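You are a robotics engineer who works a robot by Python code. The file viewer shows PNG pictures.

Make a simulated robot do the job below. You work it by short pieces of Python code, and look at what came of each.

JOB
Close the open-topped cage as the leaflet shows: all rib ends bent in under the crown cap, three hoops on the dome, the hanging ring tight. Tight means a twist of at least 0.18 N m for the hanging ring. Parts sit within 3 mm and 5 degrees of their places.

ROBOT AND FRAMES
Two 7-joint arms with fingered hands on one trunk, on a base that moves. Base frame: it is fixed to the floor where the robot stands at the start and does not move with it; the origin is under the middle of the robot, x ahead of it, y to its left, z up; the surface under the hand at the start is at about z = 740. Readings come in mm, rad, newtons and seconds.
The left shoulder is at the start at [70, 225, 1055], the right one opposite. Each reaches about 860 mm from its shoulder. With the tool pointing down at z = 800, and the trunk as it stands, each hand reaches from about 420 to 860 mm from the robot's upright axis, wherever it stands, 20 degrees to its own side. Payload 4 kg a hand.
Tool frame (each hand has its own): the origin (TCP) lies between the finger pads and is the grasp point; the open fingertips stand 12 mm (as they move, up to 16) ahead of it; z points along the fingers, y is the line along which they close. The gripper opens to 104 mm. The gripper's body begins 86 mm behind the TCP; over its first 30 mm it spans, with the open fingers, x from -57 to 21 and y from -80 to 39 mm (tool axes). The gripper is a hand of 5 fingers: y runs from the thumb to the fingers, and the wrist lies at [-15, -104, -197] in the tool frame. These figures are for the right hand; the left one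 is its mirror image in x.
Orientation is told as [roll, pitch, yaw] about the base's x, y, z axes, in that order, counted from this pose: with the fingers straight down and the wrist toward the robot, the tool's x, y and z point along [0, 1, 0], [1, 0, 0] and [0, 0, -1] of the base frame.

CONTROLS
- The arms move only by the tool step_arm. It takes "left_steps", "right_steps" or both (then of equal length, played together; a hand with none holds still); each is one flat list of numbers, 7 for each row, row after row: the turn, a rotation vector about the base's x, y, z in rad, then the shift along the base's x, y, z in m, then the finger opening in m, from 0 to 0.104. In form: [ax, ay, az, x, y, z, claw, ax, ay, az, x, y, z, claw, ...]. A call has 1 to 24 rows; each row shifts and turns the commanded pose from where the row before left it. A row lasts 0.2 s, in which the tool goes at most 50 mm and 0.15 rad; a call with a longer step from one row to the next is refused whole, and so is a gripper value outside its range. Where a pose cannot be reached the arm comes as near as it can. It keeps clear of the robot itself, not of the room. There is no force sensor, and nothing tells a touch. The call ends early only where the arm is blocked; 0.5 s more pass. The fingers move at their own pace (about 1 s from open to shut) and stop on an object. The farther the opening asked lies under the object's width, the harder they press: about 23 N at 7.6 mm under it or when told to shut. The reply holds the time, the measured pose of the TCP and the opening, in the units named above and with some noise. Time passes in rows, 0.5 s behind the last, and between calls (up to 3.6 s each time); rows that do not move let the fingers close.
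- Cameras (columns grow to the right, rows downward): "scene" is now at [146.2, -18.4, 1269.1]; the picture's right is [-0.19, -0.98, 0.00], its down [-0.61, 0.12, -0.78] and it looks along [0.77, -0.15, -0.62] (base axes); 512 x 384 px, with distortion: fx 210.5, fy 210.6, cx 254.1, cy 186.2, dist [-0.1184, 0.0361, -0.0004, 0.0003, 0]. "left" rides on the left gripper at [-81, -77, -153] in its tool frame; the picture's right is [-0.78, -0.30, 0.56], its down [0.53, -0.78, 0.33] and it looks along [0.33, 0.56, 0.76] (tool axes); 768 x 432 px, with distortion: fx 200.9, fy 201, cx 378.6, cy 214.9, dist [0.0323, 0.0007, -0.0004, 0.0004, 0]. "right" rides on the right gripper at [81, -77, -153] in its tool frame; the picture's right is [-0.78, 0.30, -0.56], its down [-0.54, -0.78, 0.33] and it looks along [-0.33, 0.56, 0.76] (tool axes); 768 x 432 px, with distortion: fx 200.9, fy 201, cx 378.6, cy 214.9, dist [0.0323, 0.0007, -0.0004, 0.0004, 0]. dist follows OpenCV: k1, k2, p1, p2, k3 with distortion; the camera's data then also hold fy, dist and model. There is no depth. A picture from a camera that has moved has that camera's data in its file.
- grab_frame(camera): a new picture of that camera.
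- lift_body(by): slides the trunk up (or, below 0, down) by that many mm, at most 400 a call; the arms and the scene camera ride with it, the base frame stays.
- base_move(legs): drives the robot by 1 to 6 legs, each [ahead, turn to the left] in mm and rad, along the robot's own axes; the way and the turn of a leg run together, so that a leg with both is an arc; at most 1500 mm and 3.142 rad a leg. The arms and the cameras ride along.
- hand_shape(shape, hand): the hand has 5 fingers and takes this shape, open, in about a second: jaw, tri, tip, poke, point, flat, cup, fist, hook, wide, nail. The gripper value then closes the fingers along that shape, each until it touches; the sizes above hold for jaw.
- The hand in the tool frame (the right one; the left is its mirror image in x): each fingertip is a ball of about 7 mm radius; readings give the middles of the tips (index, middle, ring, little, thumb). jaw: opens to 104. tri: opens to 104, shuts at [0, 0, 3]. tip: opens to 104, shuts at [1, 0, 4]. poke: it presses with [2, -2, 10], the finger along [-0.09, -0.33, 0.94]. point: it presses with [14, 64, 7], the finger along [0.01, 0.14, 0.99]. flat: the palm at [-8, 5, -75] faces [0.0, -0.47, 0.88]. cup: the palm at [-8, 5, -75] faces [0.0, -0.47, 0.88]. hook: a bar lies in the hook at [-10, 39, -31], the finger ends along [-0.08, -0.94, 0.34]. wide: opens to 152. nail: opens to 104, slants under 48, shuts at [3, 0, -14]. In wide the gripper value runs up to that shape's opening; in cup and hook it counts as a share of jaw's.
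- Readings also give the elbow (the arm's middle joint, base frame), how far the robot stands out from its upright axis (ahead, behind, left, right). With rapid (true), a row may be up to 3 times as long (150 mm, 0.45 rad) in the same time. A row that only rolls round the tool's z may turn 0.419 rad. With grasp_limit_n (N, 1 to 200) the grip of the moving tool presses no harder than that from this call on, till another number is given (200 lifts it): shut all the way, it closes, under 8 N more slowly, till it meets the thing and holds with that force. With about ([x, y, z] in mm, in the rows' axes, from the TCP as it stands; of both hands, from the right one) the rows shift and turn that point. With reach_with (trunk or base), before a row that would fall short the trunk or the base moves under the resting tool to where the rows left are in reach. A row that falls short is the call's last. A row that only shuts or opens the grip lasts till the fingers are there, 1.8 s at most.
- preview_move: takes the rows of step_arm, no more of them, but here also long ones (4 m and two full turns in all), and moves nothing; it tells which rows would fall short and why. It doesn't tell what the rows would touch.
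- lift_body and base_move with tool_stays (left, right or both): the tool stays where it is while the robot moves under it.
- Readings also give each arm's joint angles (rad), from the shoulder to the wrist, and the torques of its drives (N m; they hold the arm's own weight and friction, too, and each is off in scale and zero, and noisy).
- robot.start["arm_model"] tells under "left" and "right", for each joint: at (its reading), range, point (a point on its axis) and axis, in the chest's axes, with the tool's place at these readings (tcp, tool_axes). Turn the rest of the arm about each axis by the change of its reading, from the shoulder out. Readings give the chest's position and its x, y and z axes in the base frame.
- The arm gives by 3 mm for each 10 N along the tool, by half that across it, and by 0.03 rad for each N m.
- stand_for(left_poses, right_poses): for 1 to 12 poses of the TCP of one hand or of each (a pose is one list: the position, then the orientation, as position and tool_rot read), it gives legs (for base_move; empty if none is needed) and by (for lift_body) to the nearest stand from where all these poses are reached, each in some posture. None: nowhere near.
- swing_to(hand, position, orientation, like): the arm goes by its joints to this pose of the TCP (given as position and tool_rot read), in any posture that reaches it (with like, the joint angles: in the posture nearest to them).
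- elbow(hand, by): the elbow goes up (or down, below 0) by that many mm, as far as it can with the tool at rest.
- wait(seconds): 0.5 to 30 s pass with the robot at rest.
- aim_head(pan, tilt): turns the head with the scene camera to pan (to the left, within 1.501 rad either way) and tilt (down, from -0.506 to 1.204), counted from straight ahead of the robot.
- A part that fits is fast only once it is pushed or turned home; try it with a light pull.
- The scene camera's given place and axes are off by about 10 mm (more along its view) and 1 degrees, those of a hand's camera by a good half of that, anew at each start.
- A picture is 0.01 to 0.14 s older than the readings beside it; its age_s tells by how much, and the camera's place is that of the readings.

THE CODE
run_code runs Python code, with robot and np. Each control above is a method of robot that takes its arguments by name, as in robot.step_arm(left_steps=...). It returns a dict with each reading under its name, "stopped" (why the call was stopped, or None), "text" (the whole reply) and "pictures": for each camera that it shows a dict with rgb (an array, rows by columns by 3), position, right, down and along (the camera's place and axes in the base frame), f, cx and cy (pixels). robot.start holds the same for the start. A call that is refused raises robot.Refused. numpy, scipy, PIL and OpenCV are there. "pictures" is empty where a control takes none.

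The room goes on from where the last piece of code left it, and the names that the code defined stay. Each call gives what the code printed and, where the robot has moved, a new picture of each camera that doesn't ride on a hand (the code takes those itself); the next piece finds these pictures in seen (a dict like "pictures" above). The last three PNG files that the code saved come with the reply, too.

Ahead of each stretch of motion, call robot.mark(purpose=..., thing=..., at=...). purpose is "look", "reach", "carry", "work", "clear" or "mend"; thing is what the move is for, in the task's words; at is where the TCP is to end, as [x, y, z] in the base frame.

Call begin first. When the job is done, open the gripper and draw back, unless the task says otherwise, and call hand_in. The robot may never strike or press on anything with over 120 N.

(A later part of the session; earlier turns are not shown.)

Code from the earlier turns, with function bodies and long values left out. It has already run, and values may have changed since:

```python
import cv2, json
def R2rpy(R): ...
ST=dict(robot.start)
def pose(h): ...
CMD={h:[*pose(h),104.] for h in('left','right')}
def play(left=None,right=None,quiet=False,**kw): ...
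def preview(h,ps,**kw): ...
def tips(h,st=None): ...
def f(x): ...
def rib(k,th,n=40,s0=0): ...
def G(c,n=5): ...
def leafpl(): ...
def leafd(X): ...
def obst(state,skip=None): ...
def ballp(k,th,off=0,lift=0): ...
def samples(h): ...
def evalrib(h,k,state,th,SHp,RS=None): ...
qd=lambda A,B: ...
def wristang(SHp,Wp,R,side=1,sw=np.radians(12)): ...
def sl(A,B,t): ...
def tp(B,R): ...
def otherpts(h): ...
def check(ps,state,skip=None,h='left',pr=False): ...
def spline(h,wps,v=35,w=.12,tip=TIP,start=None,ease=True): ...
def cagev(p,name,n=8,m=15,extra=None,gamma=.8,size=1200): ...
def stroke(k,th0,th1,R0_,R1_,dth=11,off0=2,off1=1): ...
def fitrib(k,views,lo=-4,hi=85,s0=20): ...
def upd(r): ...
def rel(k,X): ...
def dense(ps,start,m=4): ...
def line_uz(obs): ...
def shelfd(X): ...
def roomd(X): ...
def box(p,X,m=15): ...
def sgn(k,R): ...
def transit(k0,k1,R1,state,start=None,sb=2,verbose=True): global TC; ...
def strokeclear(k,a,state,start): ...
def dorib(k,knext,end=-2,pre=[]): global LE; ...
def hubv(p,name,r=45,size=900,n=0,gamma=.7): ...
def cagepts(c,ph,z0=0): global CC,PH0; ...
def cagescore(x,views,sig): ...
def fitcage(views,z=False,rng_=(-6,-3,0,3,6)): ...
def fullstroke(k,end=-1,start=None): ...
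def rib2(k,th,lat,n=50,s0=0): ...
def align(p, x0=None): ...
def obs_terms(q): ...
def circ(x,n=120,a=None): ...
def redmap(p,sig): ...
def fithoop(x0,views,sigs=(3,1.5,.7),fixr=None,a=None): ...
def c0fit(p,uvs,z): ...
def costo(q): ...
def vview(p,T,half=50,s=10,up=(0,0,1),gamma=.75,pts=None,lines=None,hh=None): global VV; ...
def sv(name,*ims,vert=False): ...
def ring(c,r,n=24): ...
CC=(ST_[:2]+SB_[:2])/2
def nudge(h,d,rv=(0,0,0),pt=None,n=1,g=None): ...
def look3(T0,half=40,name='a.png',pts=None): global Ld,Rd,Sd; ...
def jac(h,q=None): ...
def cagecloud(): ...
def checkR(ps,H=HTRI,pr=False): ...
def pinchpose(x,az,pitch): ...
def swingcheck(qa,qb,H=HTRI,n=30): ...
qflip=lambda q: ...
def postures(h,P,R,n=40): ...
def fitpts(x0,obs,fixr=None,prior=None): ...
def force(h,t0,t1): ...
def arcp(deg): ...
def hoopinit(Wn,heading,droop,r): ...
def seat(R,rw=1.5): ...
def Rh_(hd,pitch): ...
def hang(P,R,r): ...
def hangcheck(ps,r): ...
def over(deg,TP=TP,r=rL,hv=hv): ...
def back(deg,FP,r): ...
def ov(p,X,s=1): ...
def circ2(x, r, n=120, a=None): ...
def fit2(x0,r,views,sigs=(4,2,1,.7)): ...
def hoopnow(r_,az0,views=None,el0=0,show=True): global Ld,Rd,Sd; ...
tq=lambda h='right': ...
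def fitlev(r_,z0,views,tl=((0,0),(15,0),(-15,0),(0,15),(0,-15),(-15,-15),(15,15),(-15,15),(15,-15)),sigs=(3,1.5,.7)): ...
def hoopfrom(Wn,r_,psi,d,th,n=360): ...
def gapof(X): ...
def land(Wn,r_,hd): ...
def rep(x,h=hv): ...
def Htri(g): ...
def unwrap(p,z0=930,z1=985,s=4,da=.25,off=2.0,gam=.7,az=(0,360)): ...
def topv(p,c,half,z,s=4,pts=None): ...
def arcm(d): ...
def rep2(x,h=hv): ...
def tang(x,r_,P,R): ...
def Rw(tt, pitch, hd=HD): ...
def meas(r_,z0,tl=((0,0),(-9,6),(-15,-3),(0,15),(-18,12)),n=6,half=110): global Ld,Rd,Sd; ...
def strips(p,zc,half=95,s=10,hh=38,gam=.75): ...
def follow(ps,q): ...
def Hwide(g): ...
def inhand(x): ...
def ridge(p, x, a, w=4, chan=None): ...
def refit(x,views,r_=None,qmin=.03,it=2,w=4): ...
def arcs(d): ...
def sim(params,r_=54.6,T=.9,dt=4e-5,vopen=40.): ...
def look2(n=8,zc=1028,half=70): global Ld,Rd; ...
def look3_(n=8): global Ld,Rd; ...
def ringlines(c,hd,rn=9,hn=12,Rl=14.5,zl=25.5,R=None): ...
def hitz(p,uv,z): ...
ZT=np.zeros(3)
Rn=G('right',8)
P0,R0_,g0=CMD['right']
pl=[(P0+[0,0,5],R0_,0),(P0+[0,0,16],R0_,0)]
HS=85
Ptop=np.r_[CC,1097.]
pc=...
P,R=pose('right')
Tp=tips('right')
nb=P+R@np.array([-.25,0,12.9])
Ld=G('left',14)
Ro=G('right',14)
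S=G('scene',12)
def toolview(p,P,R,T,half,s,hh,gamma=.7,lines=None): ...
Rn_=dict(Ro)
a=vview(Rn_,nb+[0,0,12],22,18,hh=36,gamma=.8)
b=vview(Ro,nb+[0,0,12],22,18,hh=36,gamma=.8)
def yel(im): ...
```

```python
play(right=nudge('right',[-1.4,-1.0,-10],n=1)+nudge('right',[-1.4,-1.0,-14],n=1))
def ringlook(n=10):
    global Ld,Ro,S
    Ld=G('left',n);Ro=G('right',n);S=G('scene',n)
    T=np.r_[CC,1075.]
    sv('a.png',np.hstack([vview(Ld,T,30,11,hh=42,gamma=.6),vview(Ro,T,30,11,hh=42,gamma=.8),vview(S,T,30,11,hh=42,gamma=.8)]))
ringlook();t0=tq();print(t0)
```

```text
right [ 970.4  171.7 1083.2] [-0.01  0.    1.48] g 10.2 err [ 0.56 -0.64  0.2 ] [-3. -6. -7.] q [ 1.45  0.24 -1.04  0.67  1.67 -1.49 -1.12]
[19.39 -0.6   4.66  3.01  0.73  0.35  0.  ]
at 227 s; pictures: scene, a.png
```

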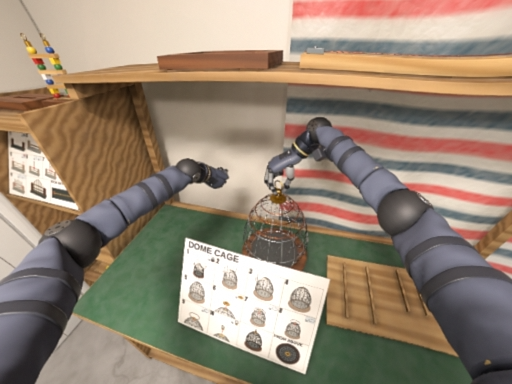

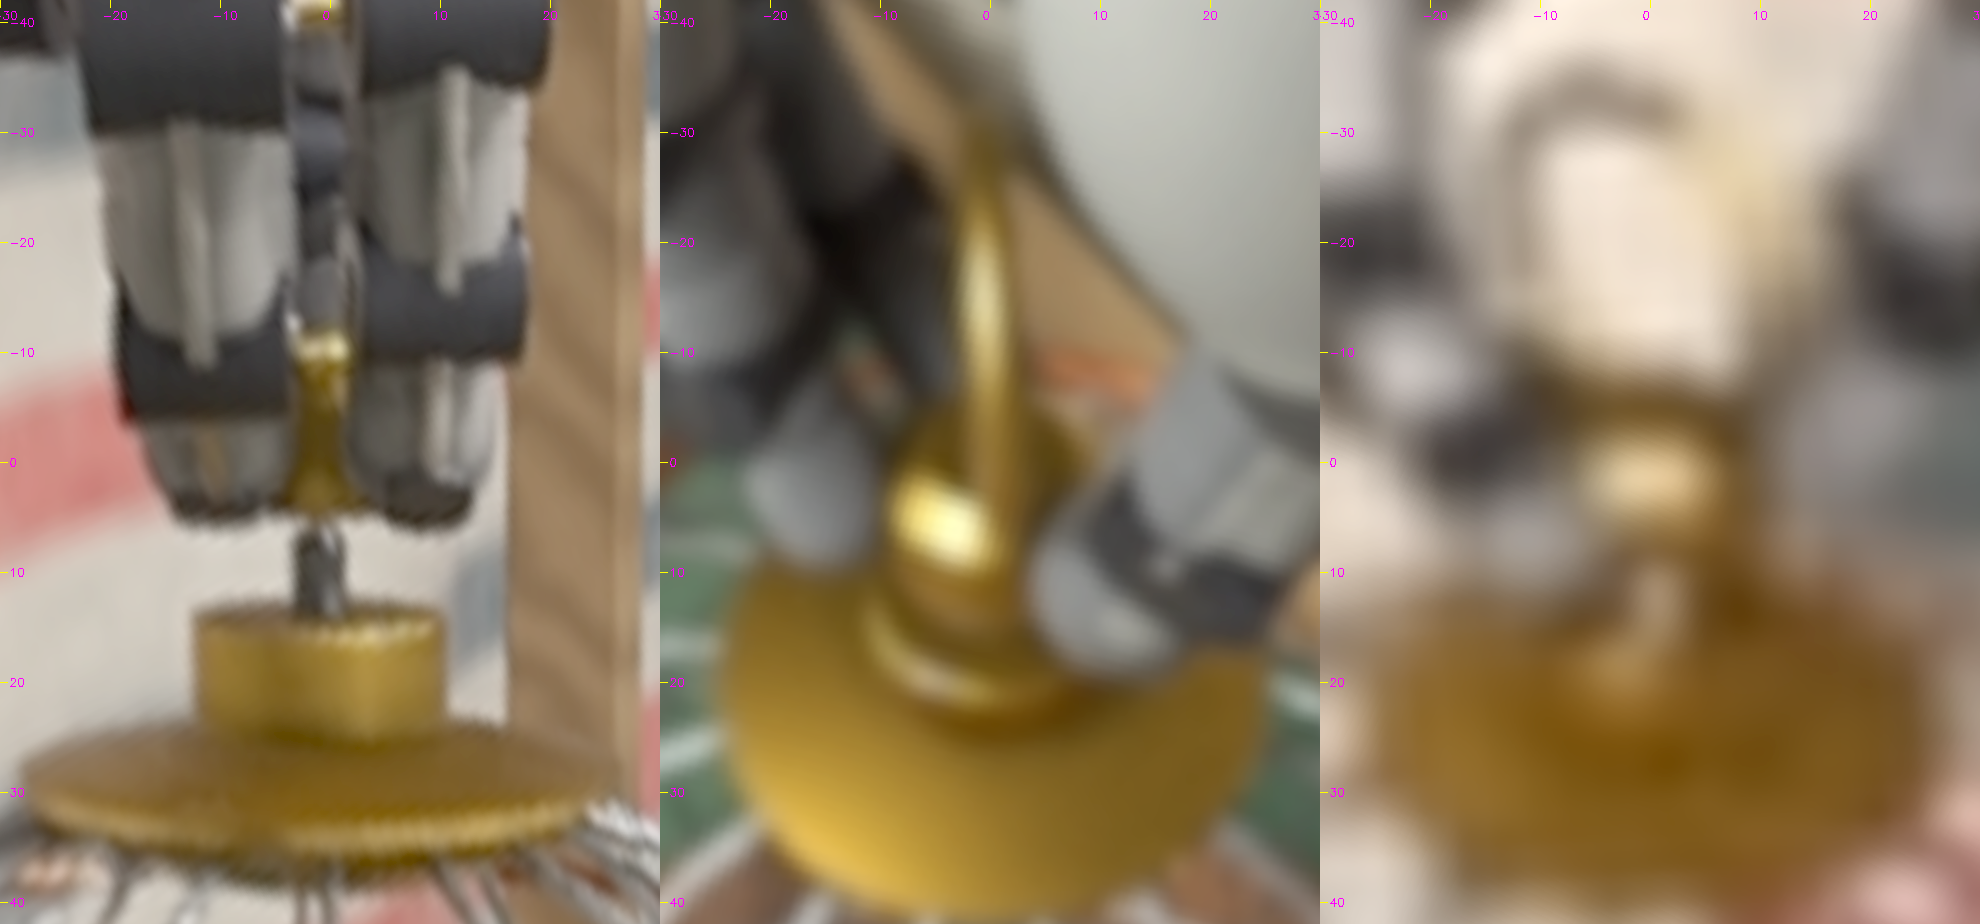

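```python
robot.mark(purpose='carry',thing='hanging ring',at=[float(x) for x in CMD['right'][0]+[.6,0,-4.5]])
play(right=nudge('right',[.6,0,-4.5],n=2));print(force('right',t0,tq()),tq(),np.array(ST['right_fingertips'])[[0,1,4]].ravel())
ringlook()
```

```text
right [ 971.4  173.2 1079.3] [-0.01  0.    1.48] g 10.2 err [0.96 0.86 0.8 ] [-3. -6. -7.] q [ 1.45  0.24 -1.04  0.66  1.67 -1.49 -1.12]
[ 0.06 -0.32 -0.36] [19.51 -0.59  4.7   3.69  0.82  0.57 -0.06] [  8.5  10.7   4.1  -9.   11.5   4.    1.  -14.7   2.9]
at 227 s; pictures: scene, a.png
```

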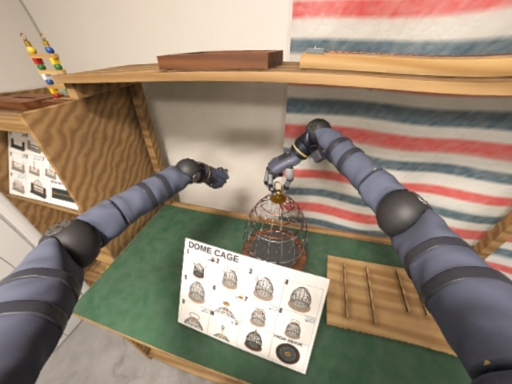

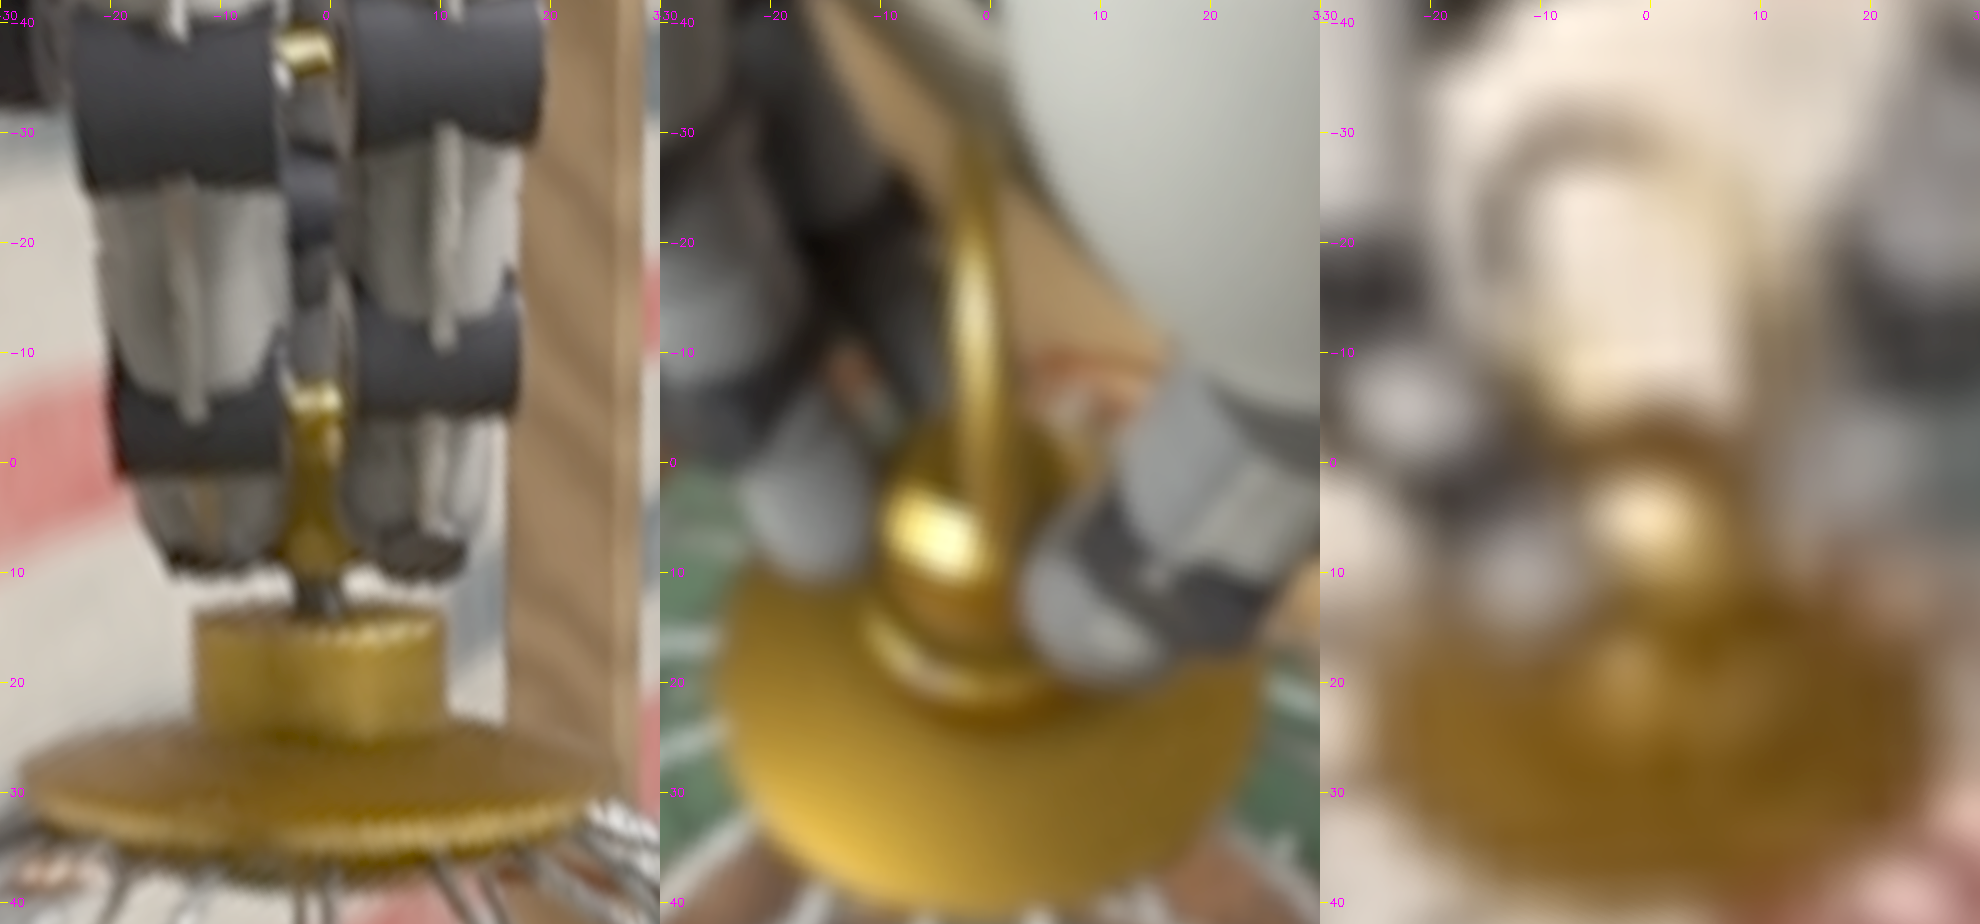

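```python
play(right=nudge('right',[0,-.4,-2.5],n=1));print(force('right',t0,tq()),tq(),np.array(ST['right_fingertips'])[[0,1,4]].ravel())
ringlook()
```

```text
right [ 970.7  171.8 1077.6] [-0.   -0.    1.48] g 10.6 err [ 0.26 -0.14  1.6 ] [ 2. -1. -5.] q [ 1.44  0.24 -1.03  0.65  1.67 -1.49 -1.13]
[2.91 1.1  0.59] [18.54 -0.14  4.01  3.21  0.69 -0.25  0.03] [  9.2   9.9   3.6  -9.   11.5   4.    0.7 -15.6   4. ]
at 228 s; pictures: scene, a.png
```

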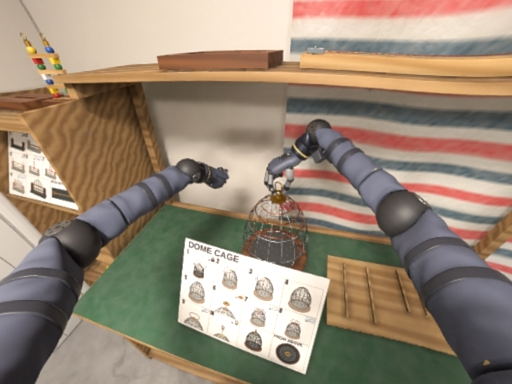

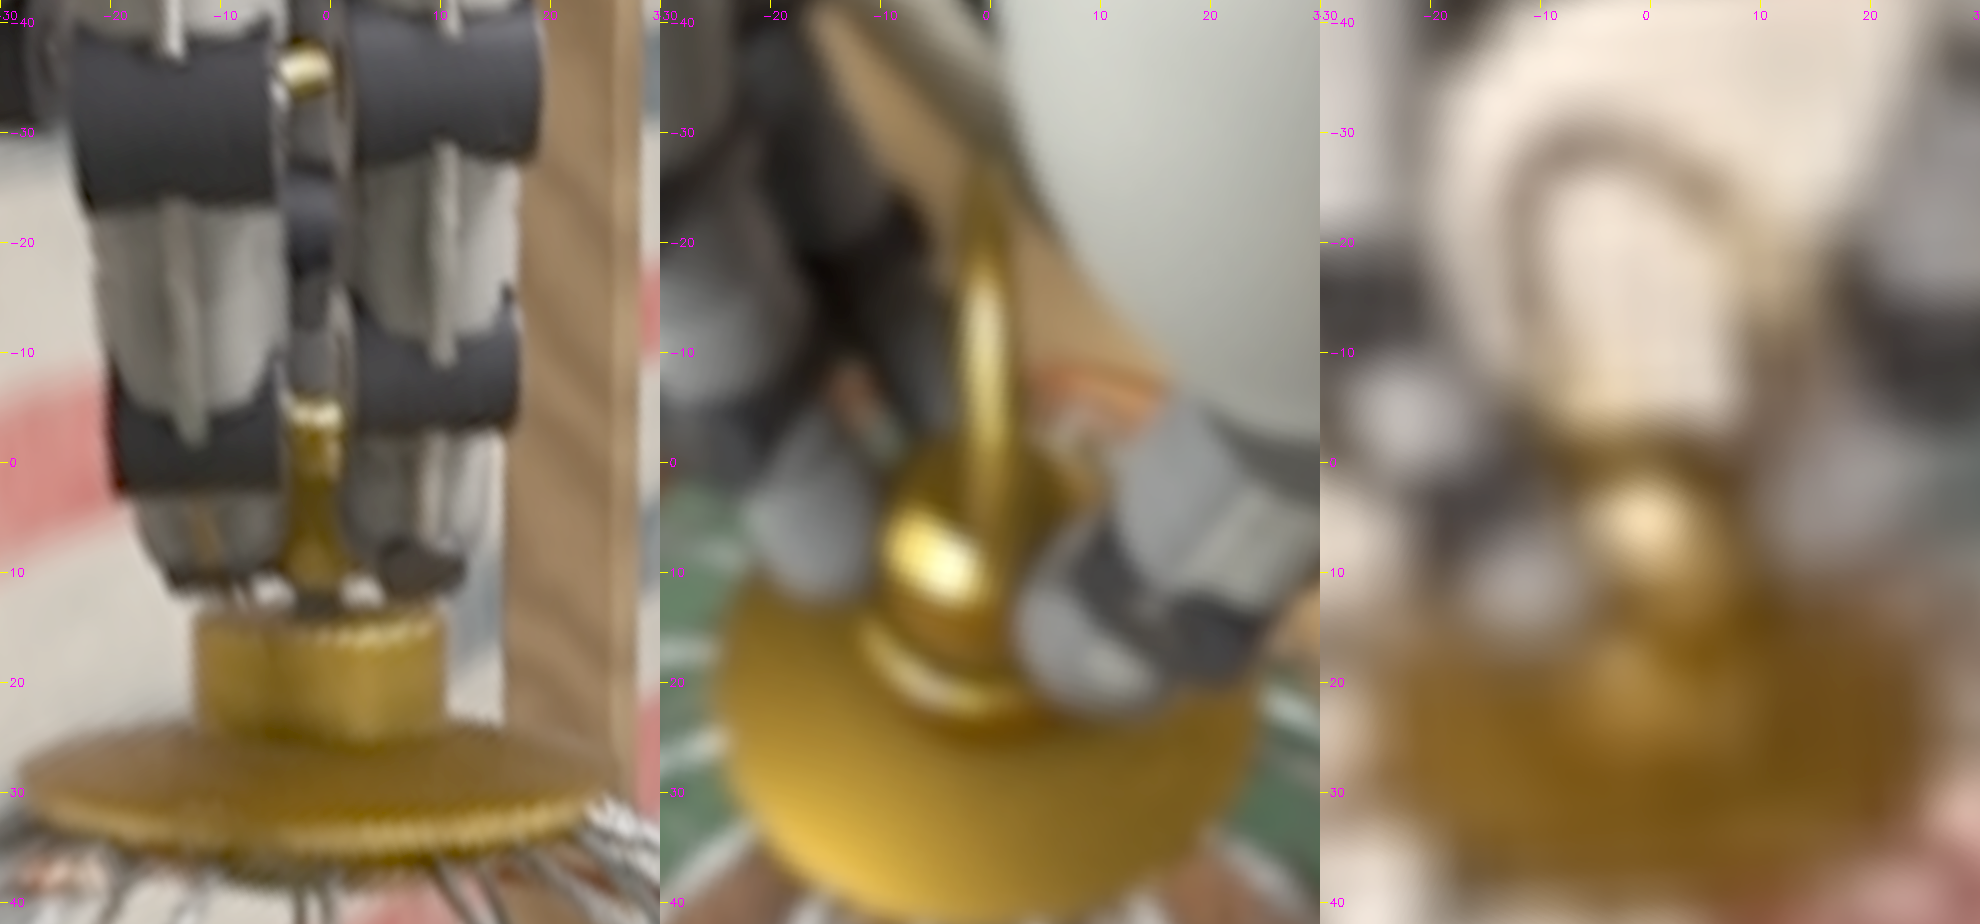

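```python
NT=np.array([0,-.5,0.])
def turn(deg,dz=0,step=7.5,d=(0,0),g=None):
    n=int(np.ceil(abs(deg)/step));return nudge('right',[d[0],d[1],dz],rv=(0,0,deg),pt=NT,n=n,g=g)
hd=lambda: np.degrees(R2rpy(CMD['right'][1])[2])
robot.mark(purpose='work',thing='hanging ring',at=[float(x) for x in CMD['right'][0]])
TL=[]
def rec(tag=''):
    TL.append((hd(),tq(),pose('right')[0],tag));print(tag,'hd',round(hd(),1),tq(),np.array(ST['right_fingertips'])[[0,1,4]].ravel())
play(right=turn(-80,-.5));rec('s1')
ringlook()
```

```text
right [ 971.   171.7 1077.3] [ 0.   -0.01  0.08] g 10.3 err [0.1  0.21 1.8 ] [ 3. -8. -4.] q [ 1.45  0.45 -1.31  1.38  0.94 -1.3   0.83]
s1 hd 5.0 [16.88 -0.41  7.16  1.03 -0.43  0.46 -0.07] [  9.2   9.9   3.6  -7.4  10.8   3.5  -0.6 -15.7   3.6]
at 231 s; pictures: scene, a.png
```

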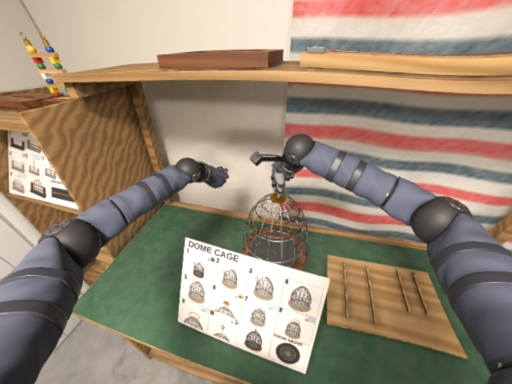

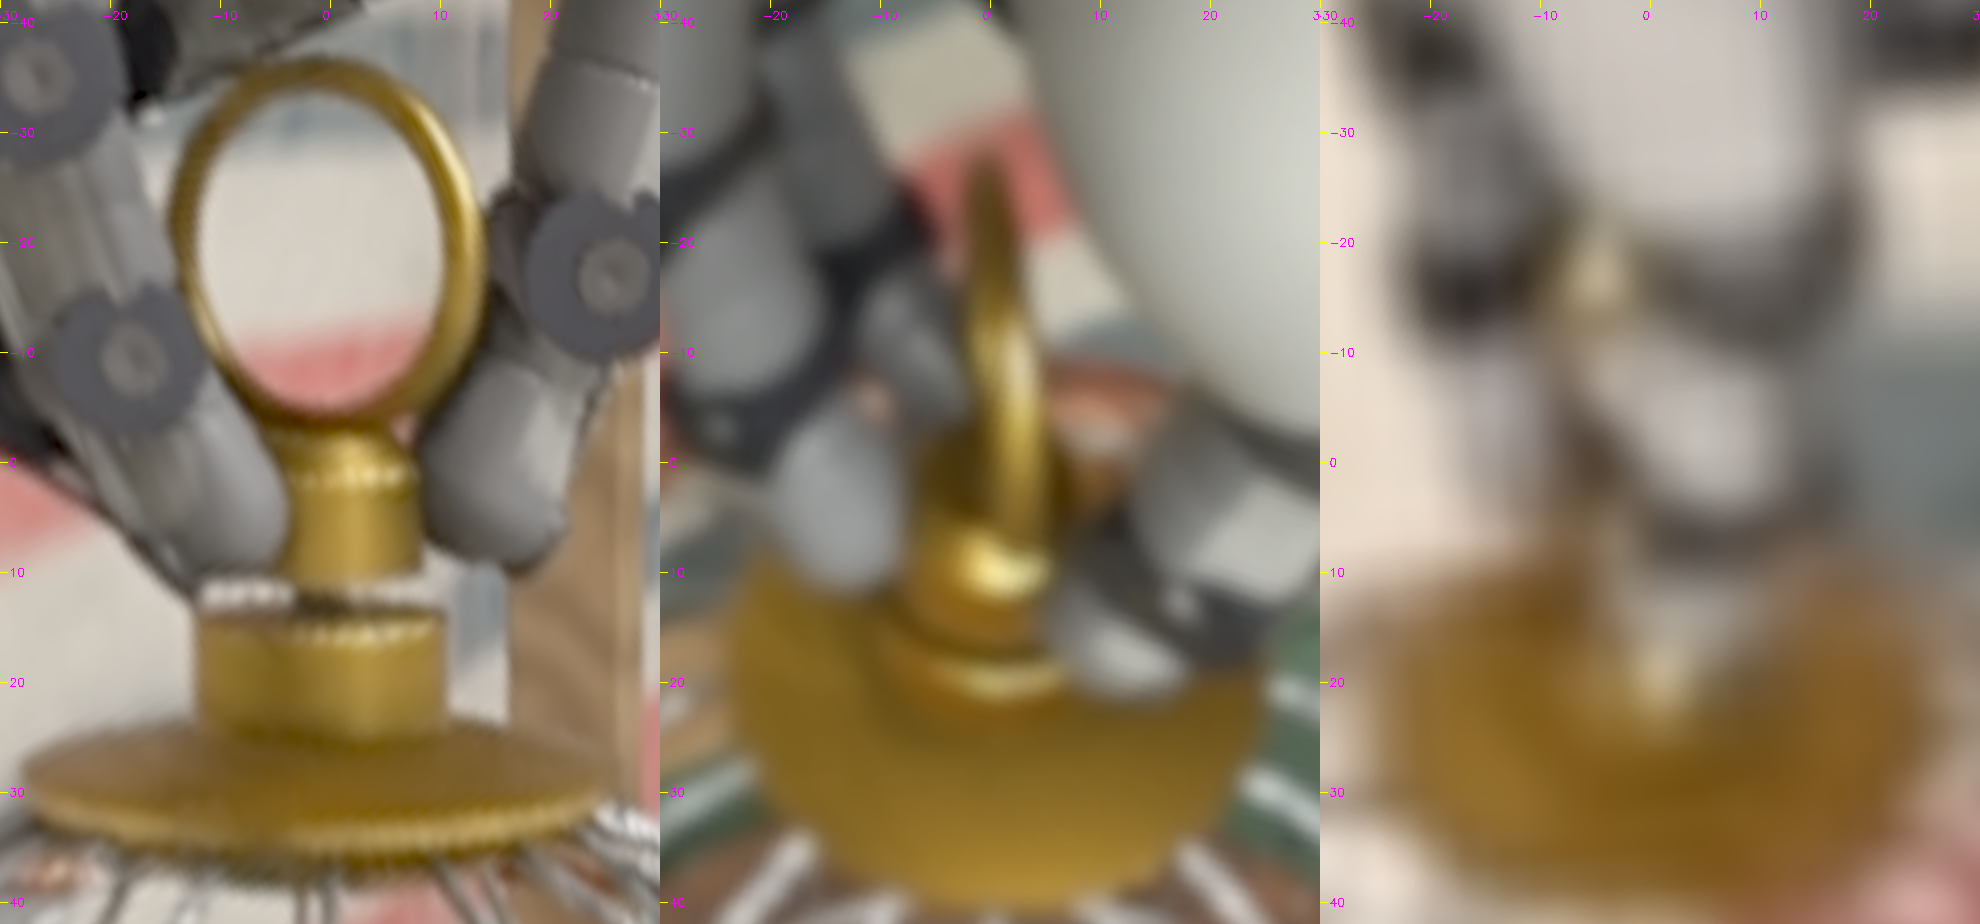

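```python
def prof(p=None,x0=-3,x1=6):
    p=p or Ld;im=vview(p,np.r_[CC,1075.],30,11,hh=42,gamma=1).astype(float);return im
L_s1=Ld
ps=turn(-80,-.5);print(preview('right',ps)[:300])
play(right=ps);rec('s1e')
ringlook()
```

```text
every row is in reach
right fingertips at the last pose, as now bent (base frame): [[982.0, 164.0, 1072.0], [965.0, 158.0, 1072.0], [945.0, 169.0, 1141.0], [933.0, 167.0, 1147.0], [966.0, 186.0, 1073.0]]
right [ 970.5  172.  1076.7] [-0.   -0.   -1.31] g 10.3 err [-0.03  1.04  1.7 ] [-4.  2. -3.] q [ 1.51 -0.03 -1.31  0.75  0.72 -1.96  1.88]
s1e hd -75.0 [17.98 -0.57  3.69  1.3  -0.36 -0.58 -0.11] [  8.7  10.8   4.6  -7.4  10.8   3.5   1.5 -15.5   2.4]
at 233 s; pictures: scene, a.png
```

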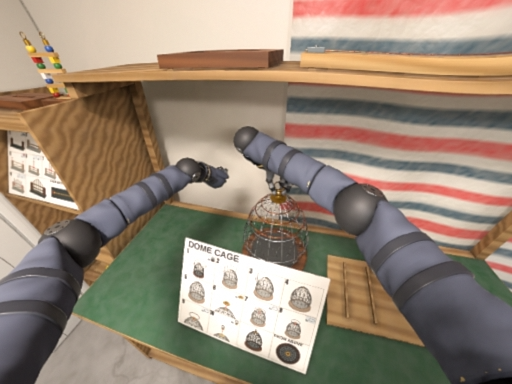

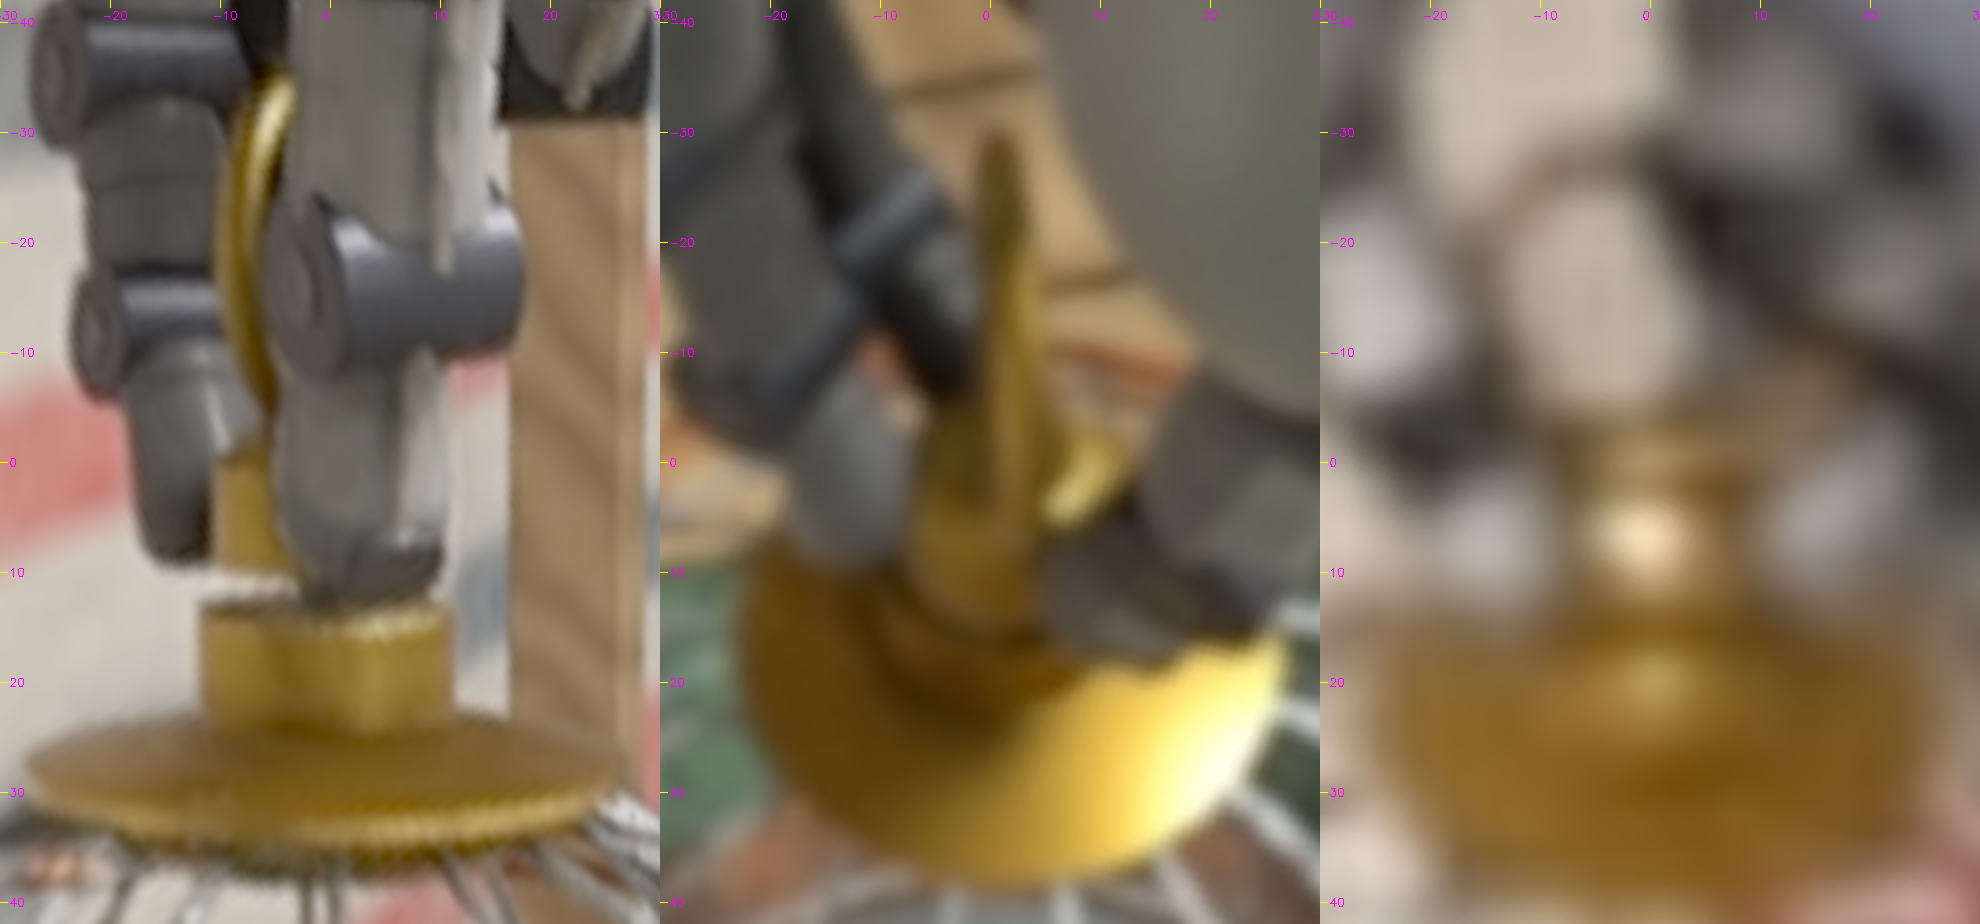

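```python
robot.mark(purpose='reach',thing='hanging ring',at=[float(x) for x in CMD['right'][0]+[0,0,1.4]])
P,R,g=CMD['right']
ps=[(P,R,34)];st=[P.copy(),R.copy(),34];old=list(CMD['right']);CMD['right']=st;ps+=turn(80,1.4,step=8.2);CMD['right']=old
play(right=ps);rec('free')
ringlook()
```

```text
right [ 972.2  170.8 1077.4] [-0.    0.    0.08] g 34.2 err [ 1.3  -0.69  1.  ] [-2.  1. -4.] q [ 1.44  0.45 -1.31  1.38  0.95 -1.3   0.82]
free hd 5.0 [17.84  0.35  7.28  1.45 -0.53  0.56  0.01] [  8.7  24.2   4.2  -7.4  24.3   3.4   0.1 -25.3   3.6]
at 237 s; pictures: scene, a.png
```

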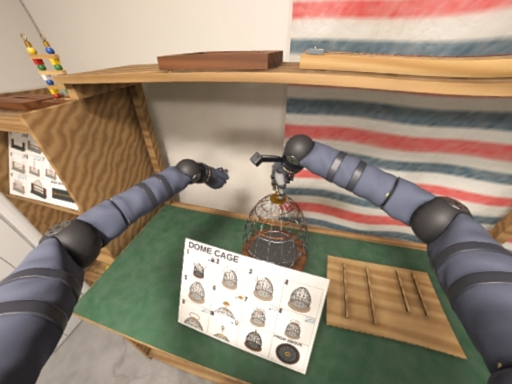

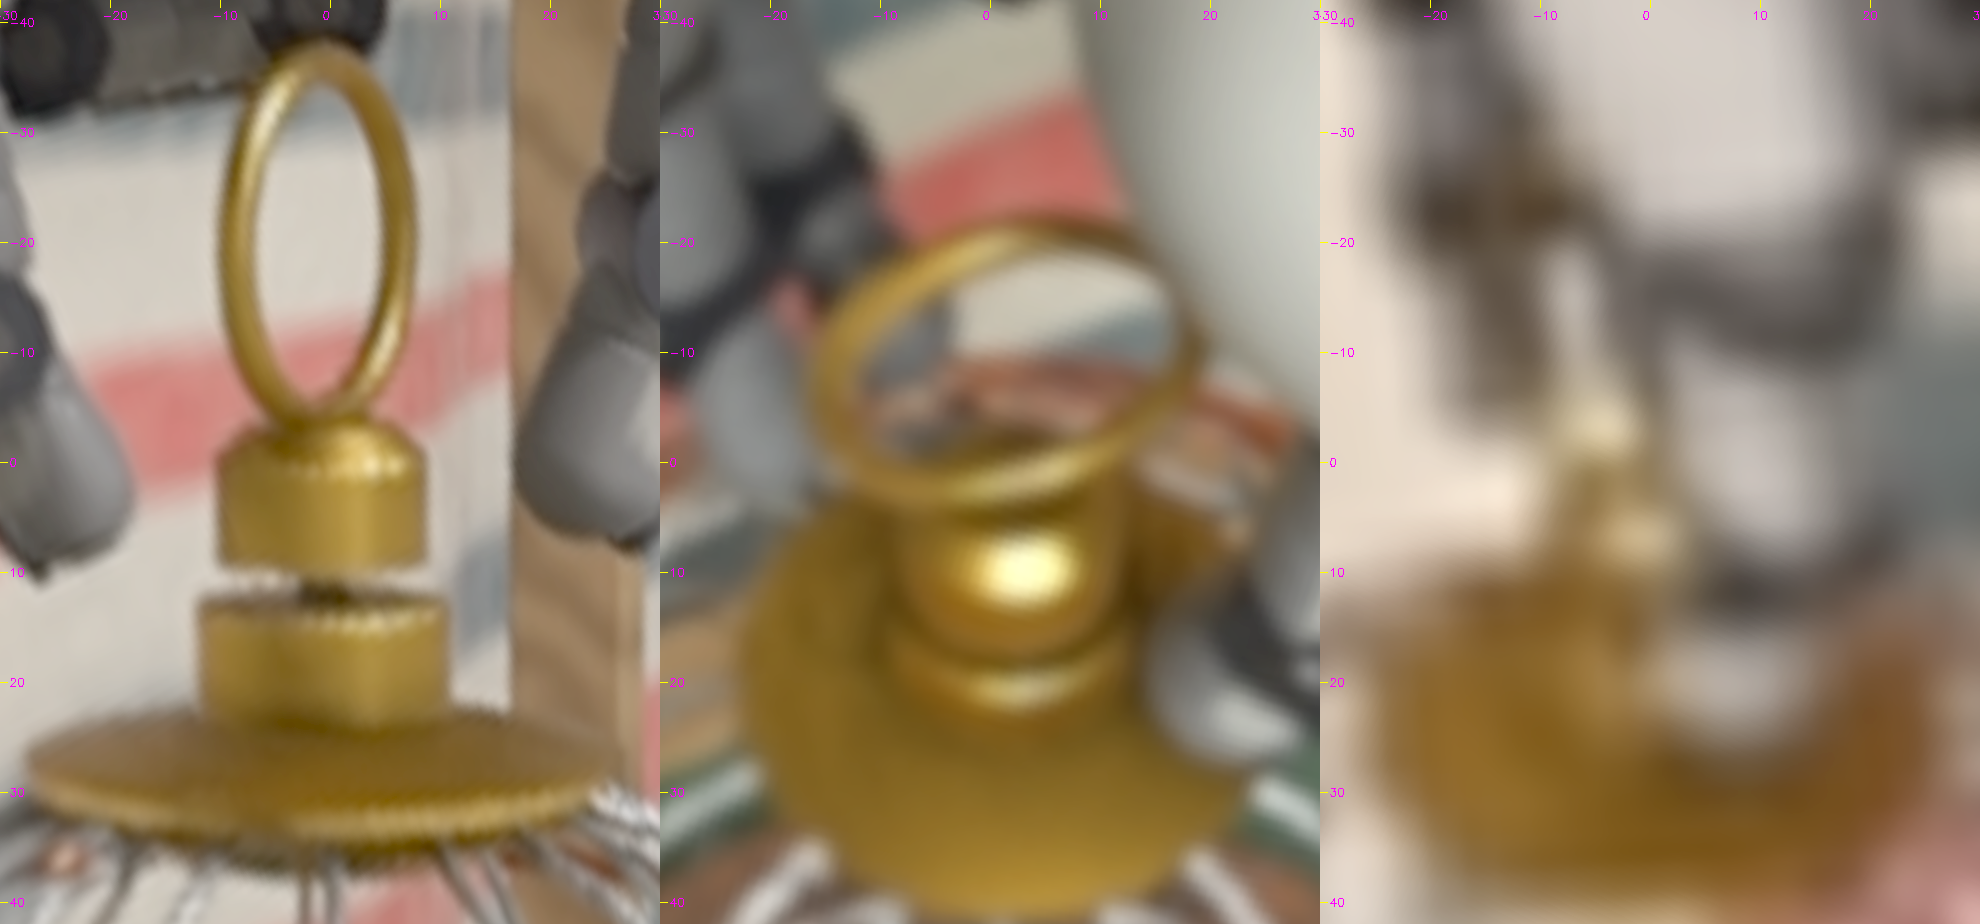

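```python
def chain(*fs):
    old=list(CMD['right']);out=[]
    for f in fs:
        ps=f();out+=ps;CMD['right']=list(ps[-1])
    CMD['right']=old;return out
robot.mark(purpose='work',thing='hanging ring',at=[float(x) for x in CMD['right'][0]+[0,0,-1.8]])
ps=chain(lambda:nudge('right',[-.5,.5,-1.3],g=22),lambda:nudge('right',[0,0,0],g=0),lambda:turn(-80,-.5,step=8))
play(right=ps,grasp_limit_n=15);rec('s2e')
ringlook()
```

```text
right [ 969.6  171.8 1076.4] [-0.    0.   -1.31] g 10.9 err [-0.43  0.34  1.8 ] [-1.  3. -4.] q [ 1.5  -0.02 -1.3   0.75  0.7  -1.96  1.88]
s2e hd -75.0 [19.66 -0.67  4.53  2.04 -0.78 -0.21  0.02] [  9.1  12.5   3.5  -8.7  10.4   4.1   0.1 -14.9   2.9]
at 241 s; pictures: scene, a.png
```

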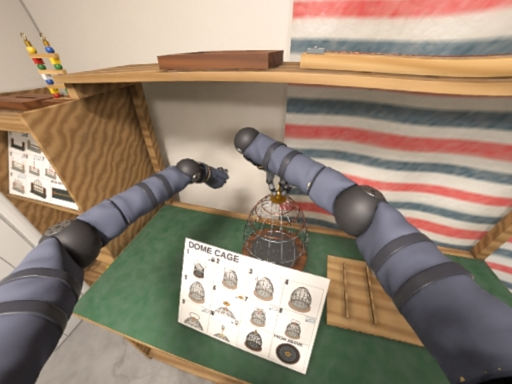

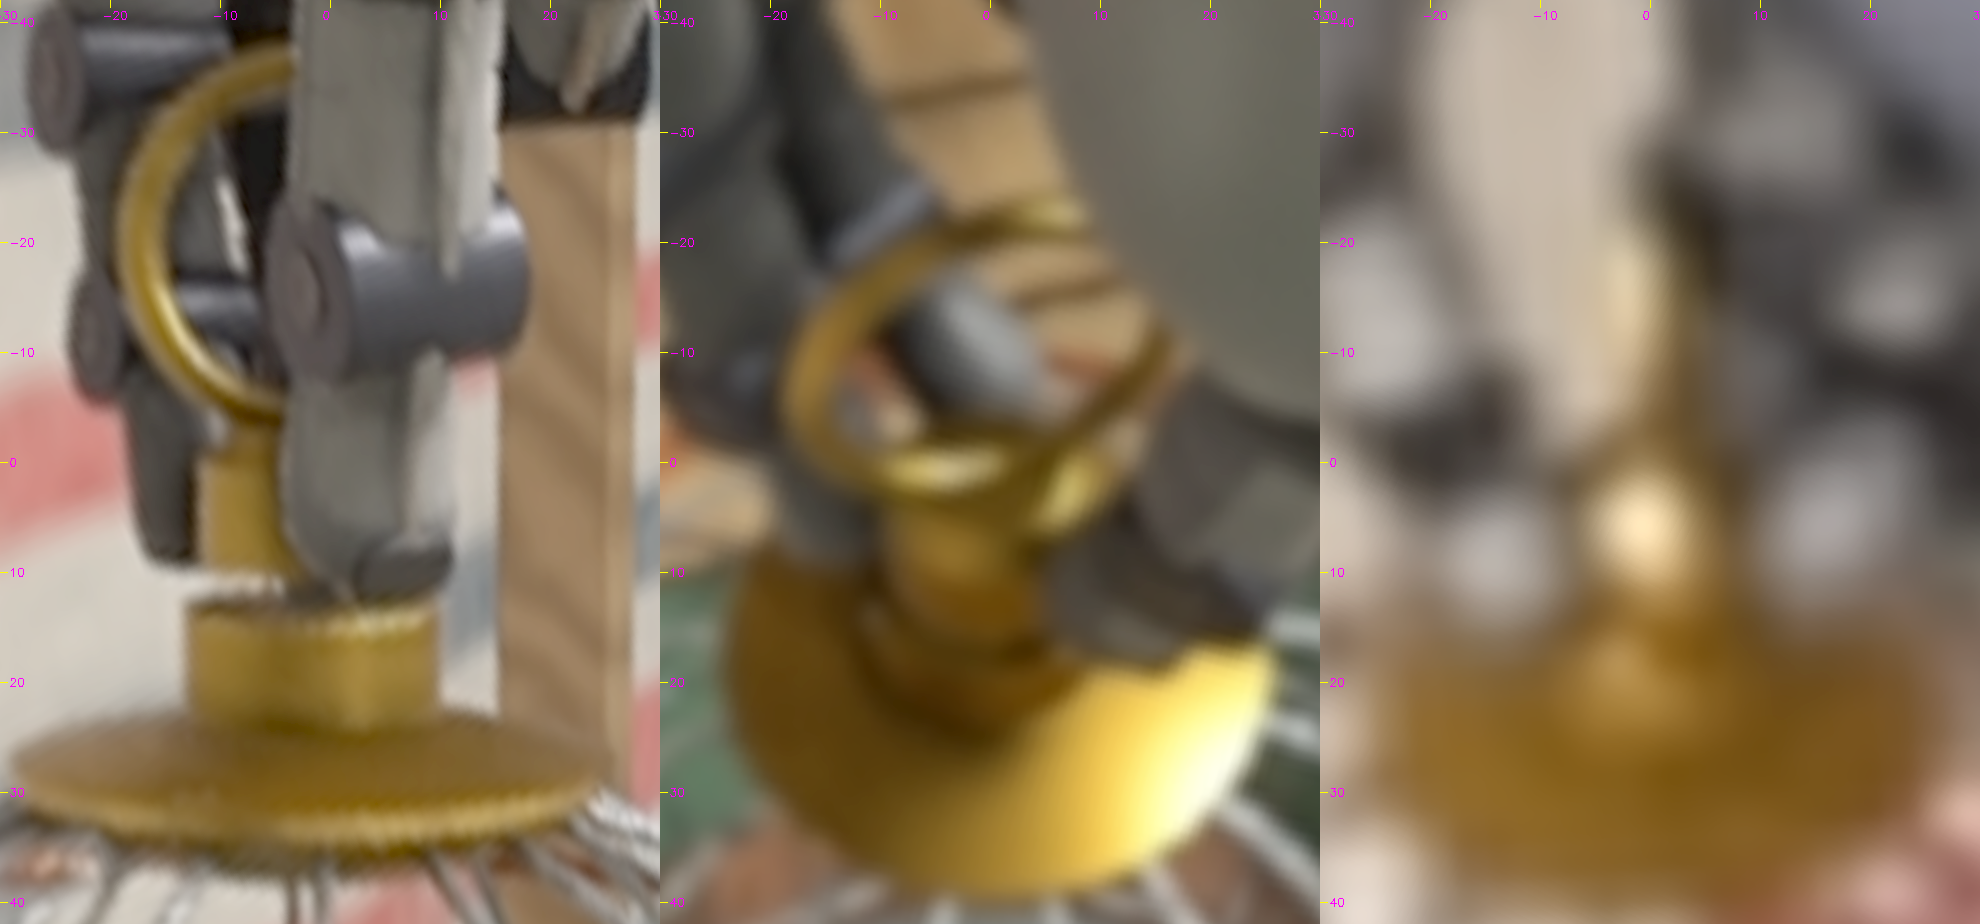

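```python
def cageaz(p):
    return vview(p,[*CC,1000],100,7,hh=75)
Lref=Ld
robot.mark(purpose='reach',thing='hanging ring',at=[float(x) for x in CMD['right'][0]+[0,0,1]])
ps=chain(lambda:nudge('right',[0,0,0],g=34),lambda:turn(160,1.0,step=8.2,d=(.2,0)))
play(right=ps);rec('free')
ringlook(6);sv('b.png',np.hstack([cageaz(Lref),cageaz(Ld)]))
```

```text
right [ 971.1  172.3 1076.3] [ 0.   -0.    1.49] g 34.3 err [ 0.96 -0.14  0.7 ] [2. 2. 8.] q [ 1.46  0.24 -1.09  0.64  1.74 -1.48 -1.14]
free hd 85.0 [19.7  -0.12  4.46  2.98  0.6   0.34  0.  ] [  8.7  23.4   3.9  -9.6  23.4   4.3  -1.3 -25.2   3. ]
at 246 s; pictures: scene, a.png
```

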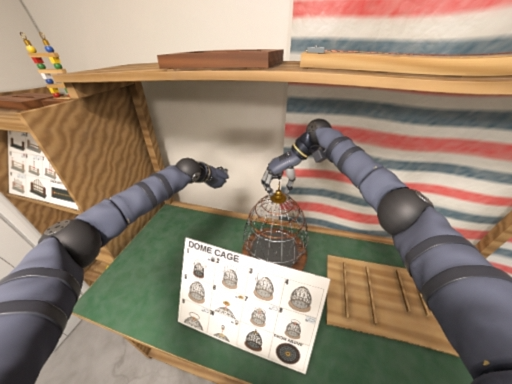

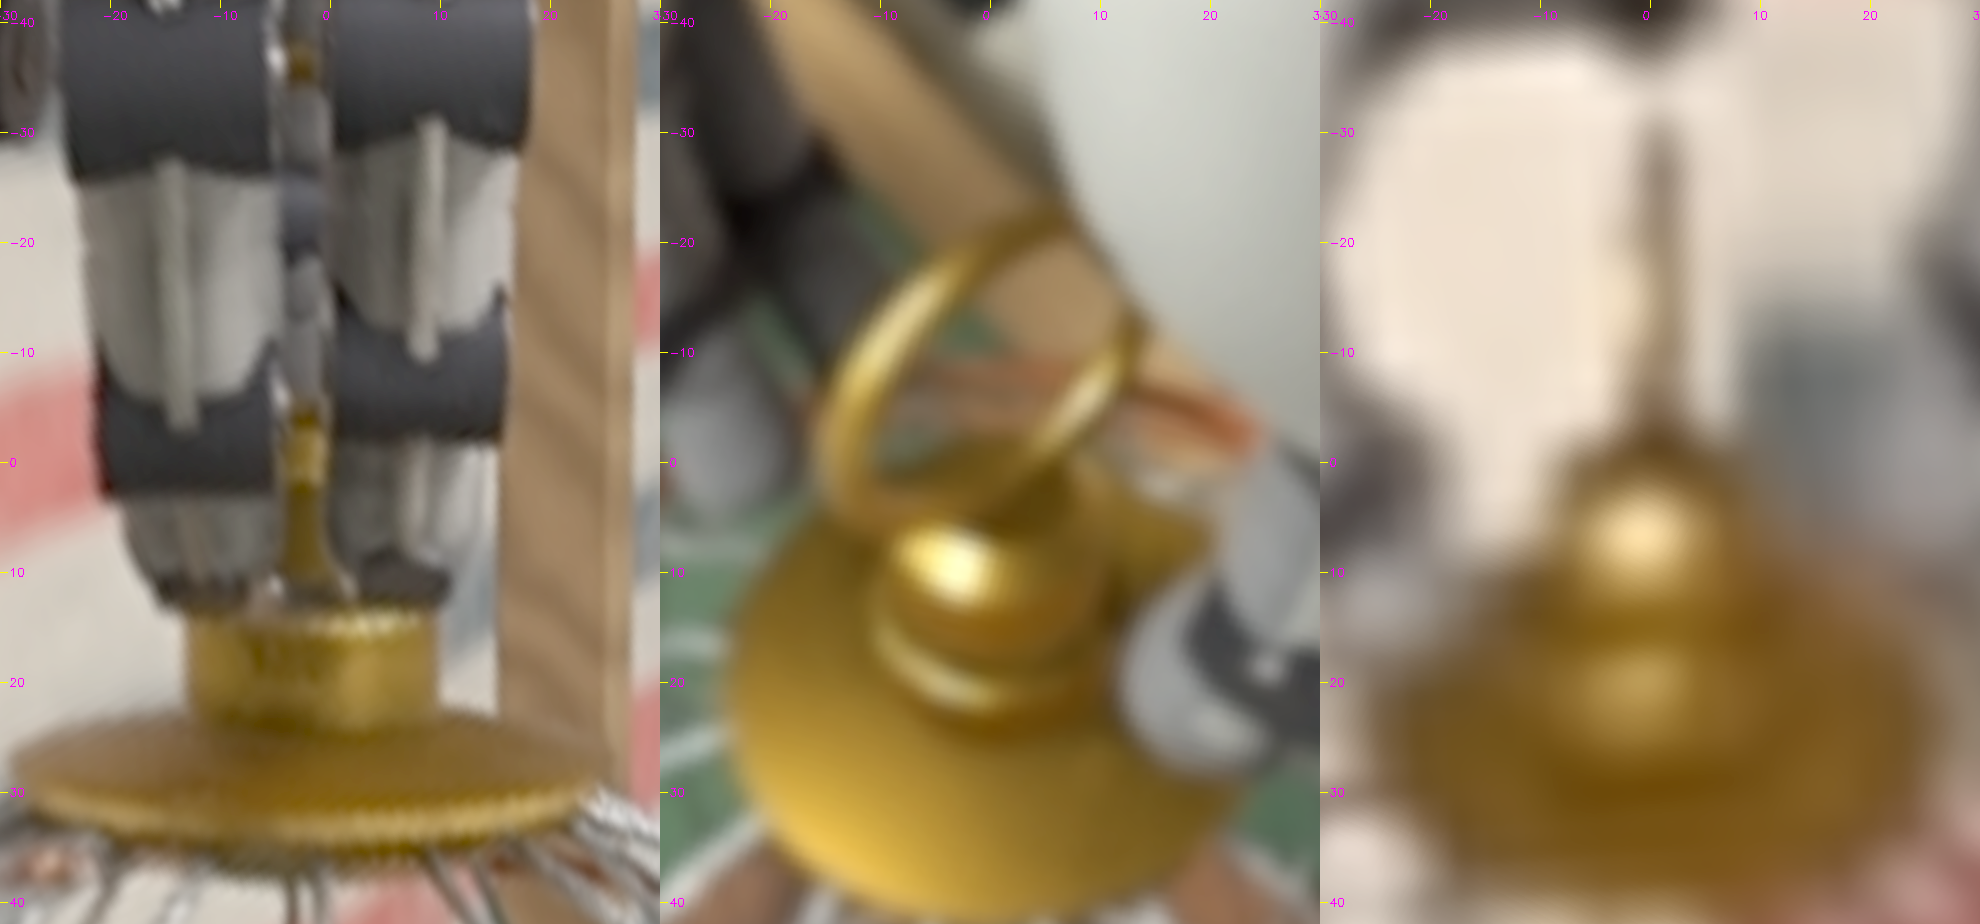

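```python
robot.mark(purpose='work',thing='hanging ring',at=[float(x) for x in CMD['right'][0]+[0,0,-1.2]])
ps=chain(lambda:nudge('right',[0,0,-.3],g=0),lambda:turn(-80,-.5,step=8))
play(right=ps,grasp_limit_n=12);rec('s3')
ringlook(8);sv('b.png',np.vstack([vview(p,[*CC,1000],100,6,hh=55) for p in(Lref,Ld)]))
```

```text
right [ 968.2  173.2 1075.1] [ 0.01 -0.    0.09] g 13.5 err [-2.4   1.21  0.3 ] [ 5. -4. -1.] q [ 1.45  0.46 -1.32  1.39  0.96 -1.28  0.83]
s3 hd 5.0 [19.74  0.48  8.28  0.48 -1.43  0.88  0.03] [  8.7  11.3   2.9  -9.2  12.9   2.7   0.1 -14.    2.4]
at 250 s; pictures: scene, a.png, b.png
```

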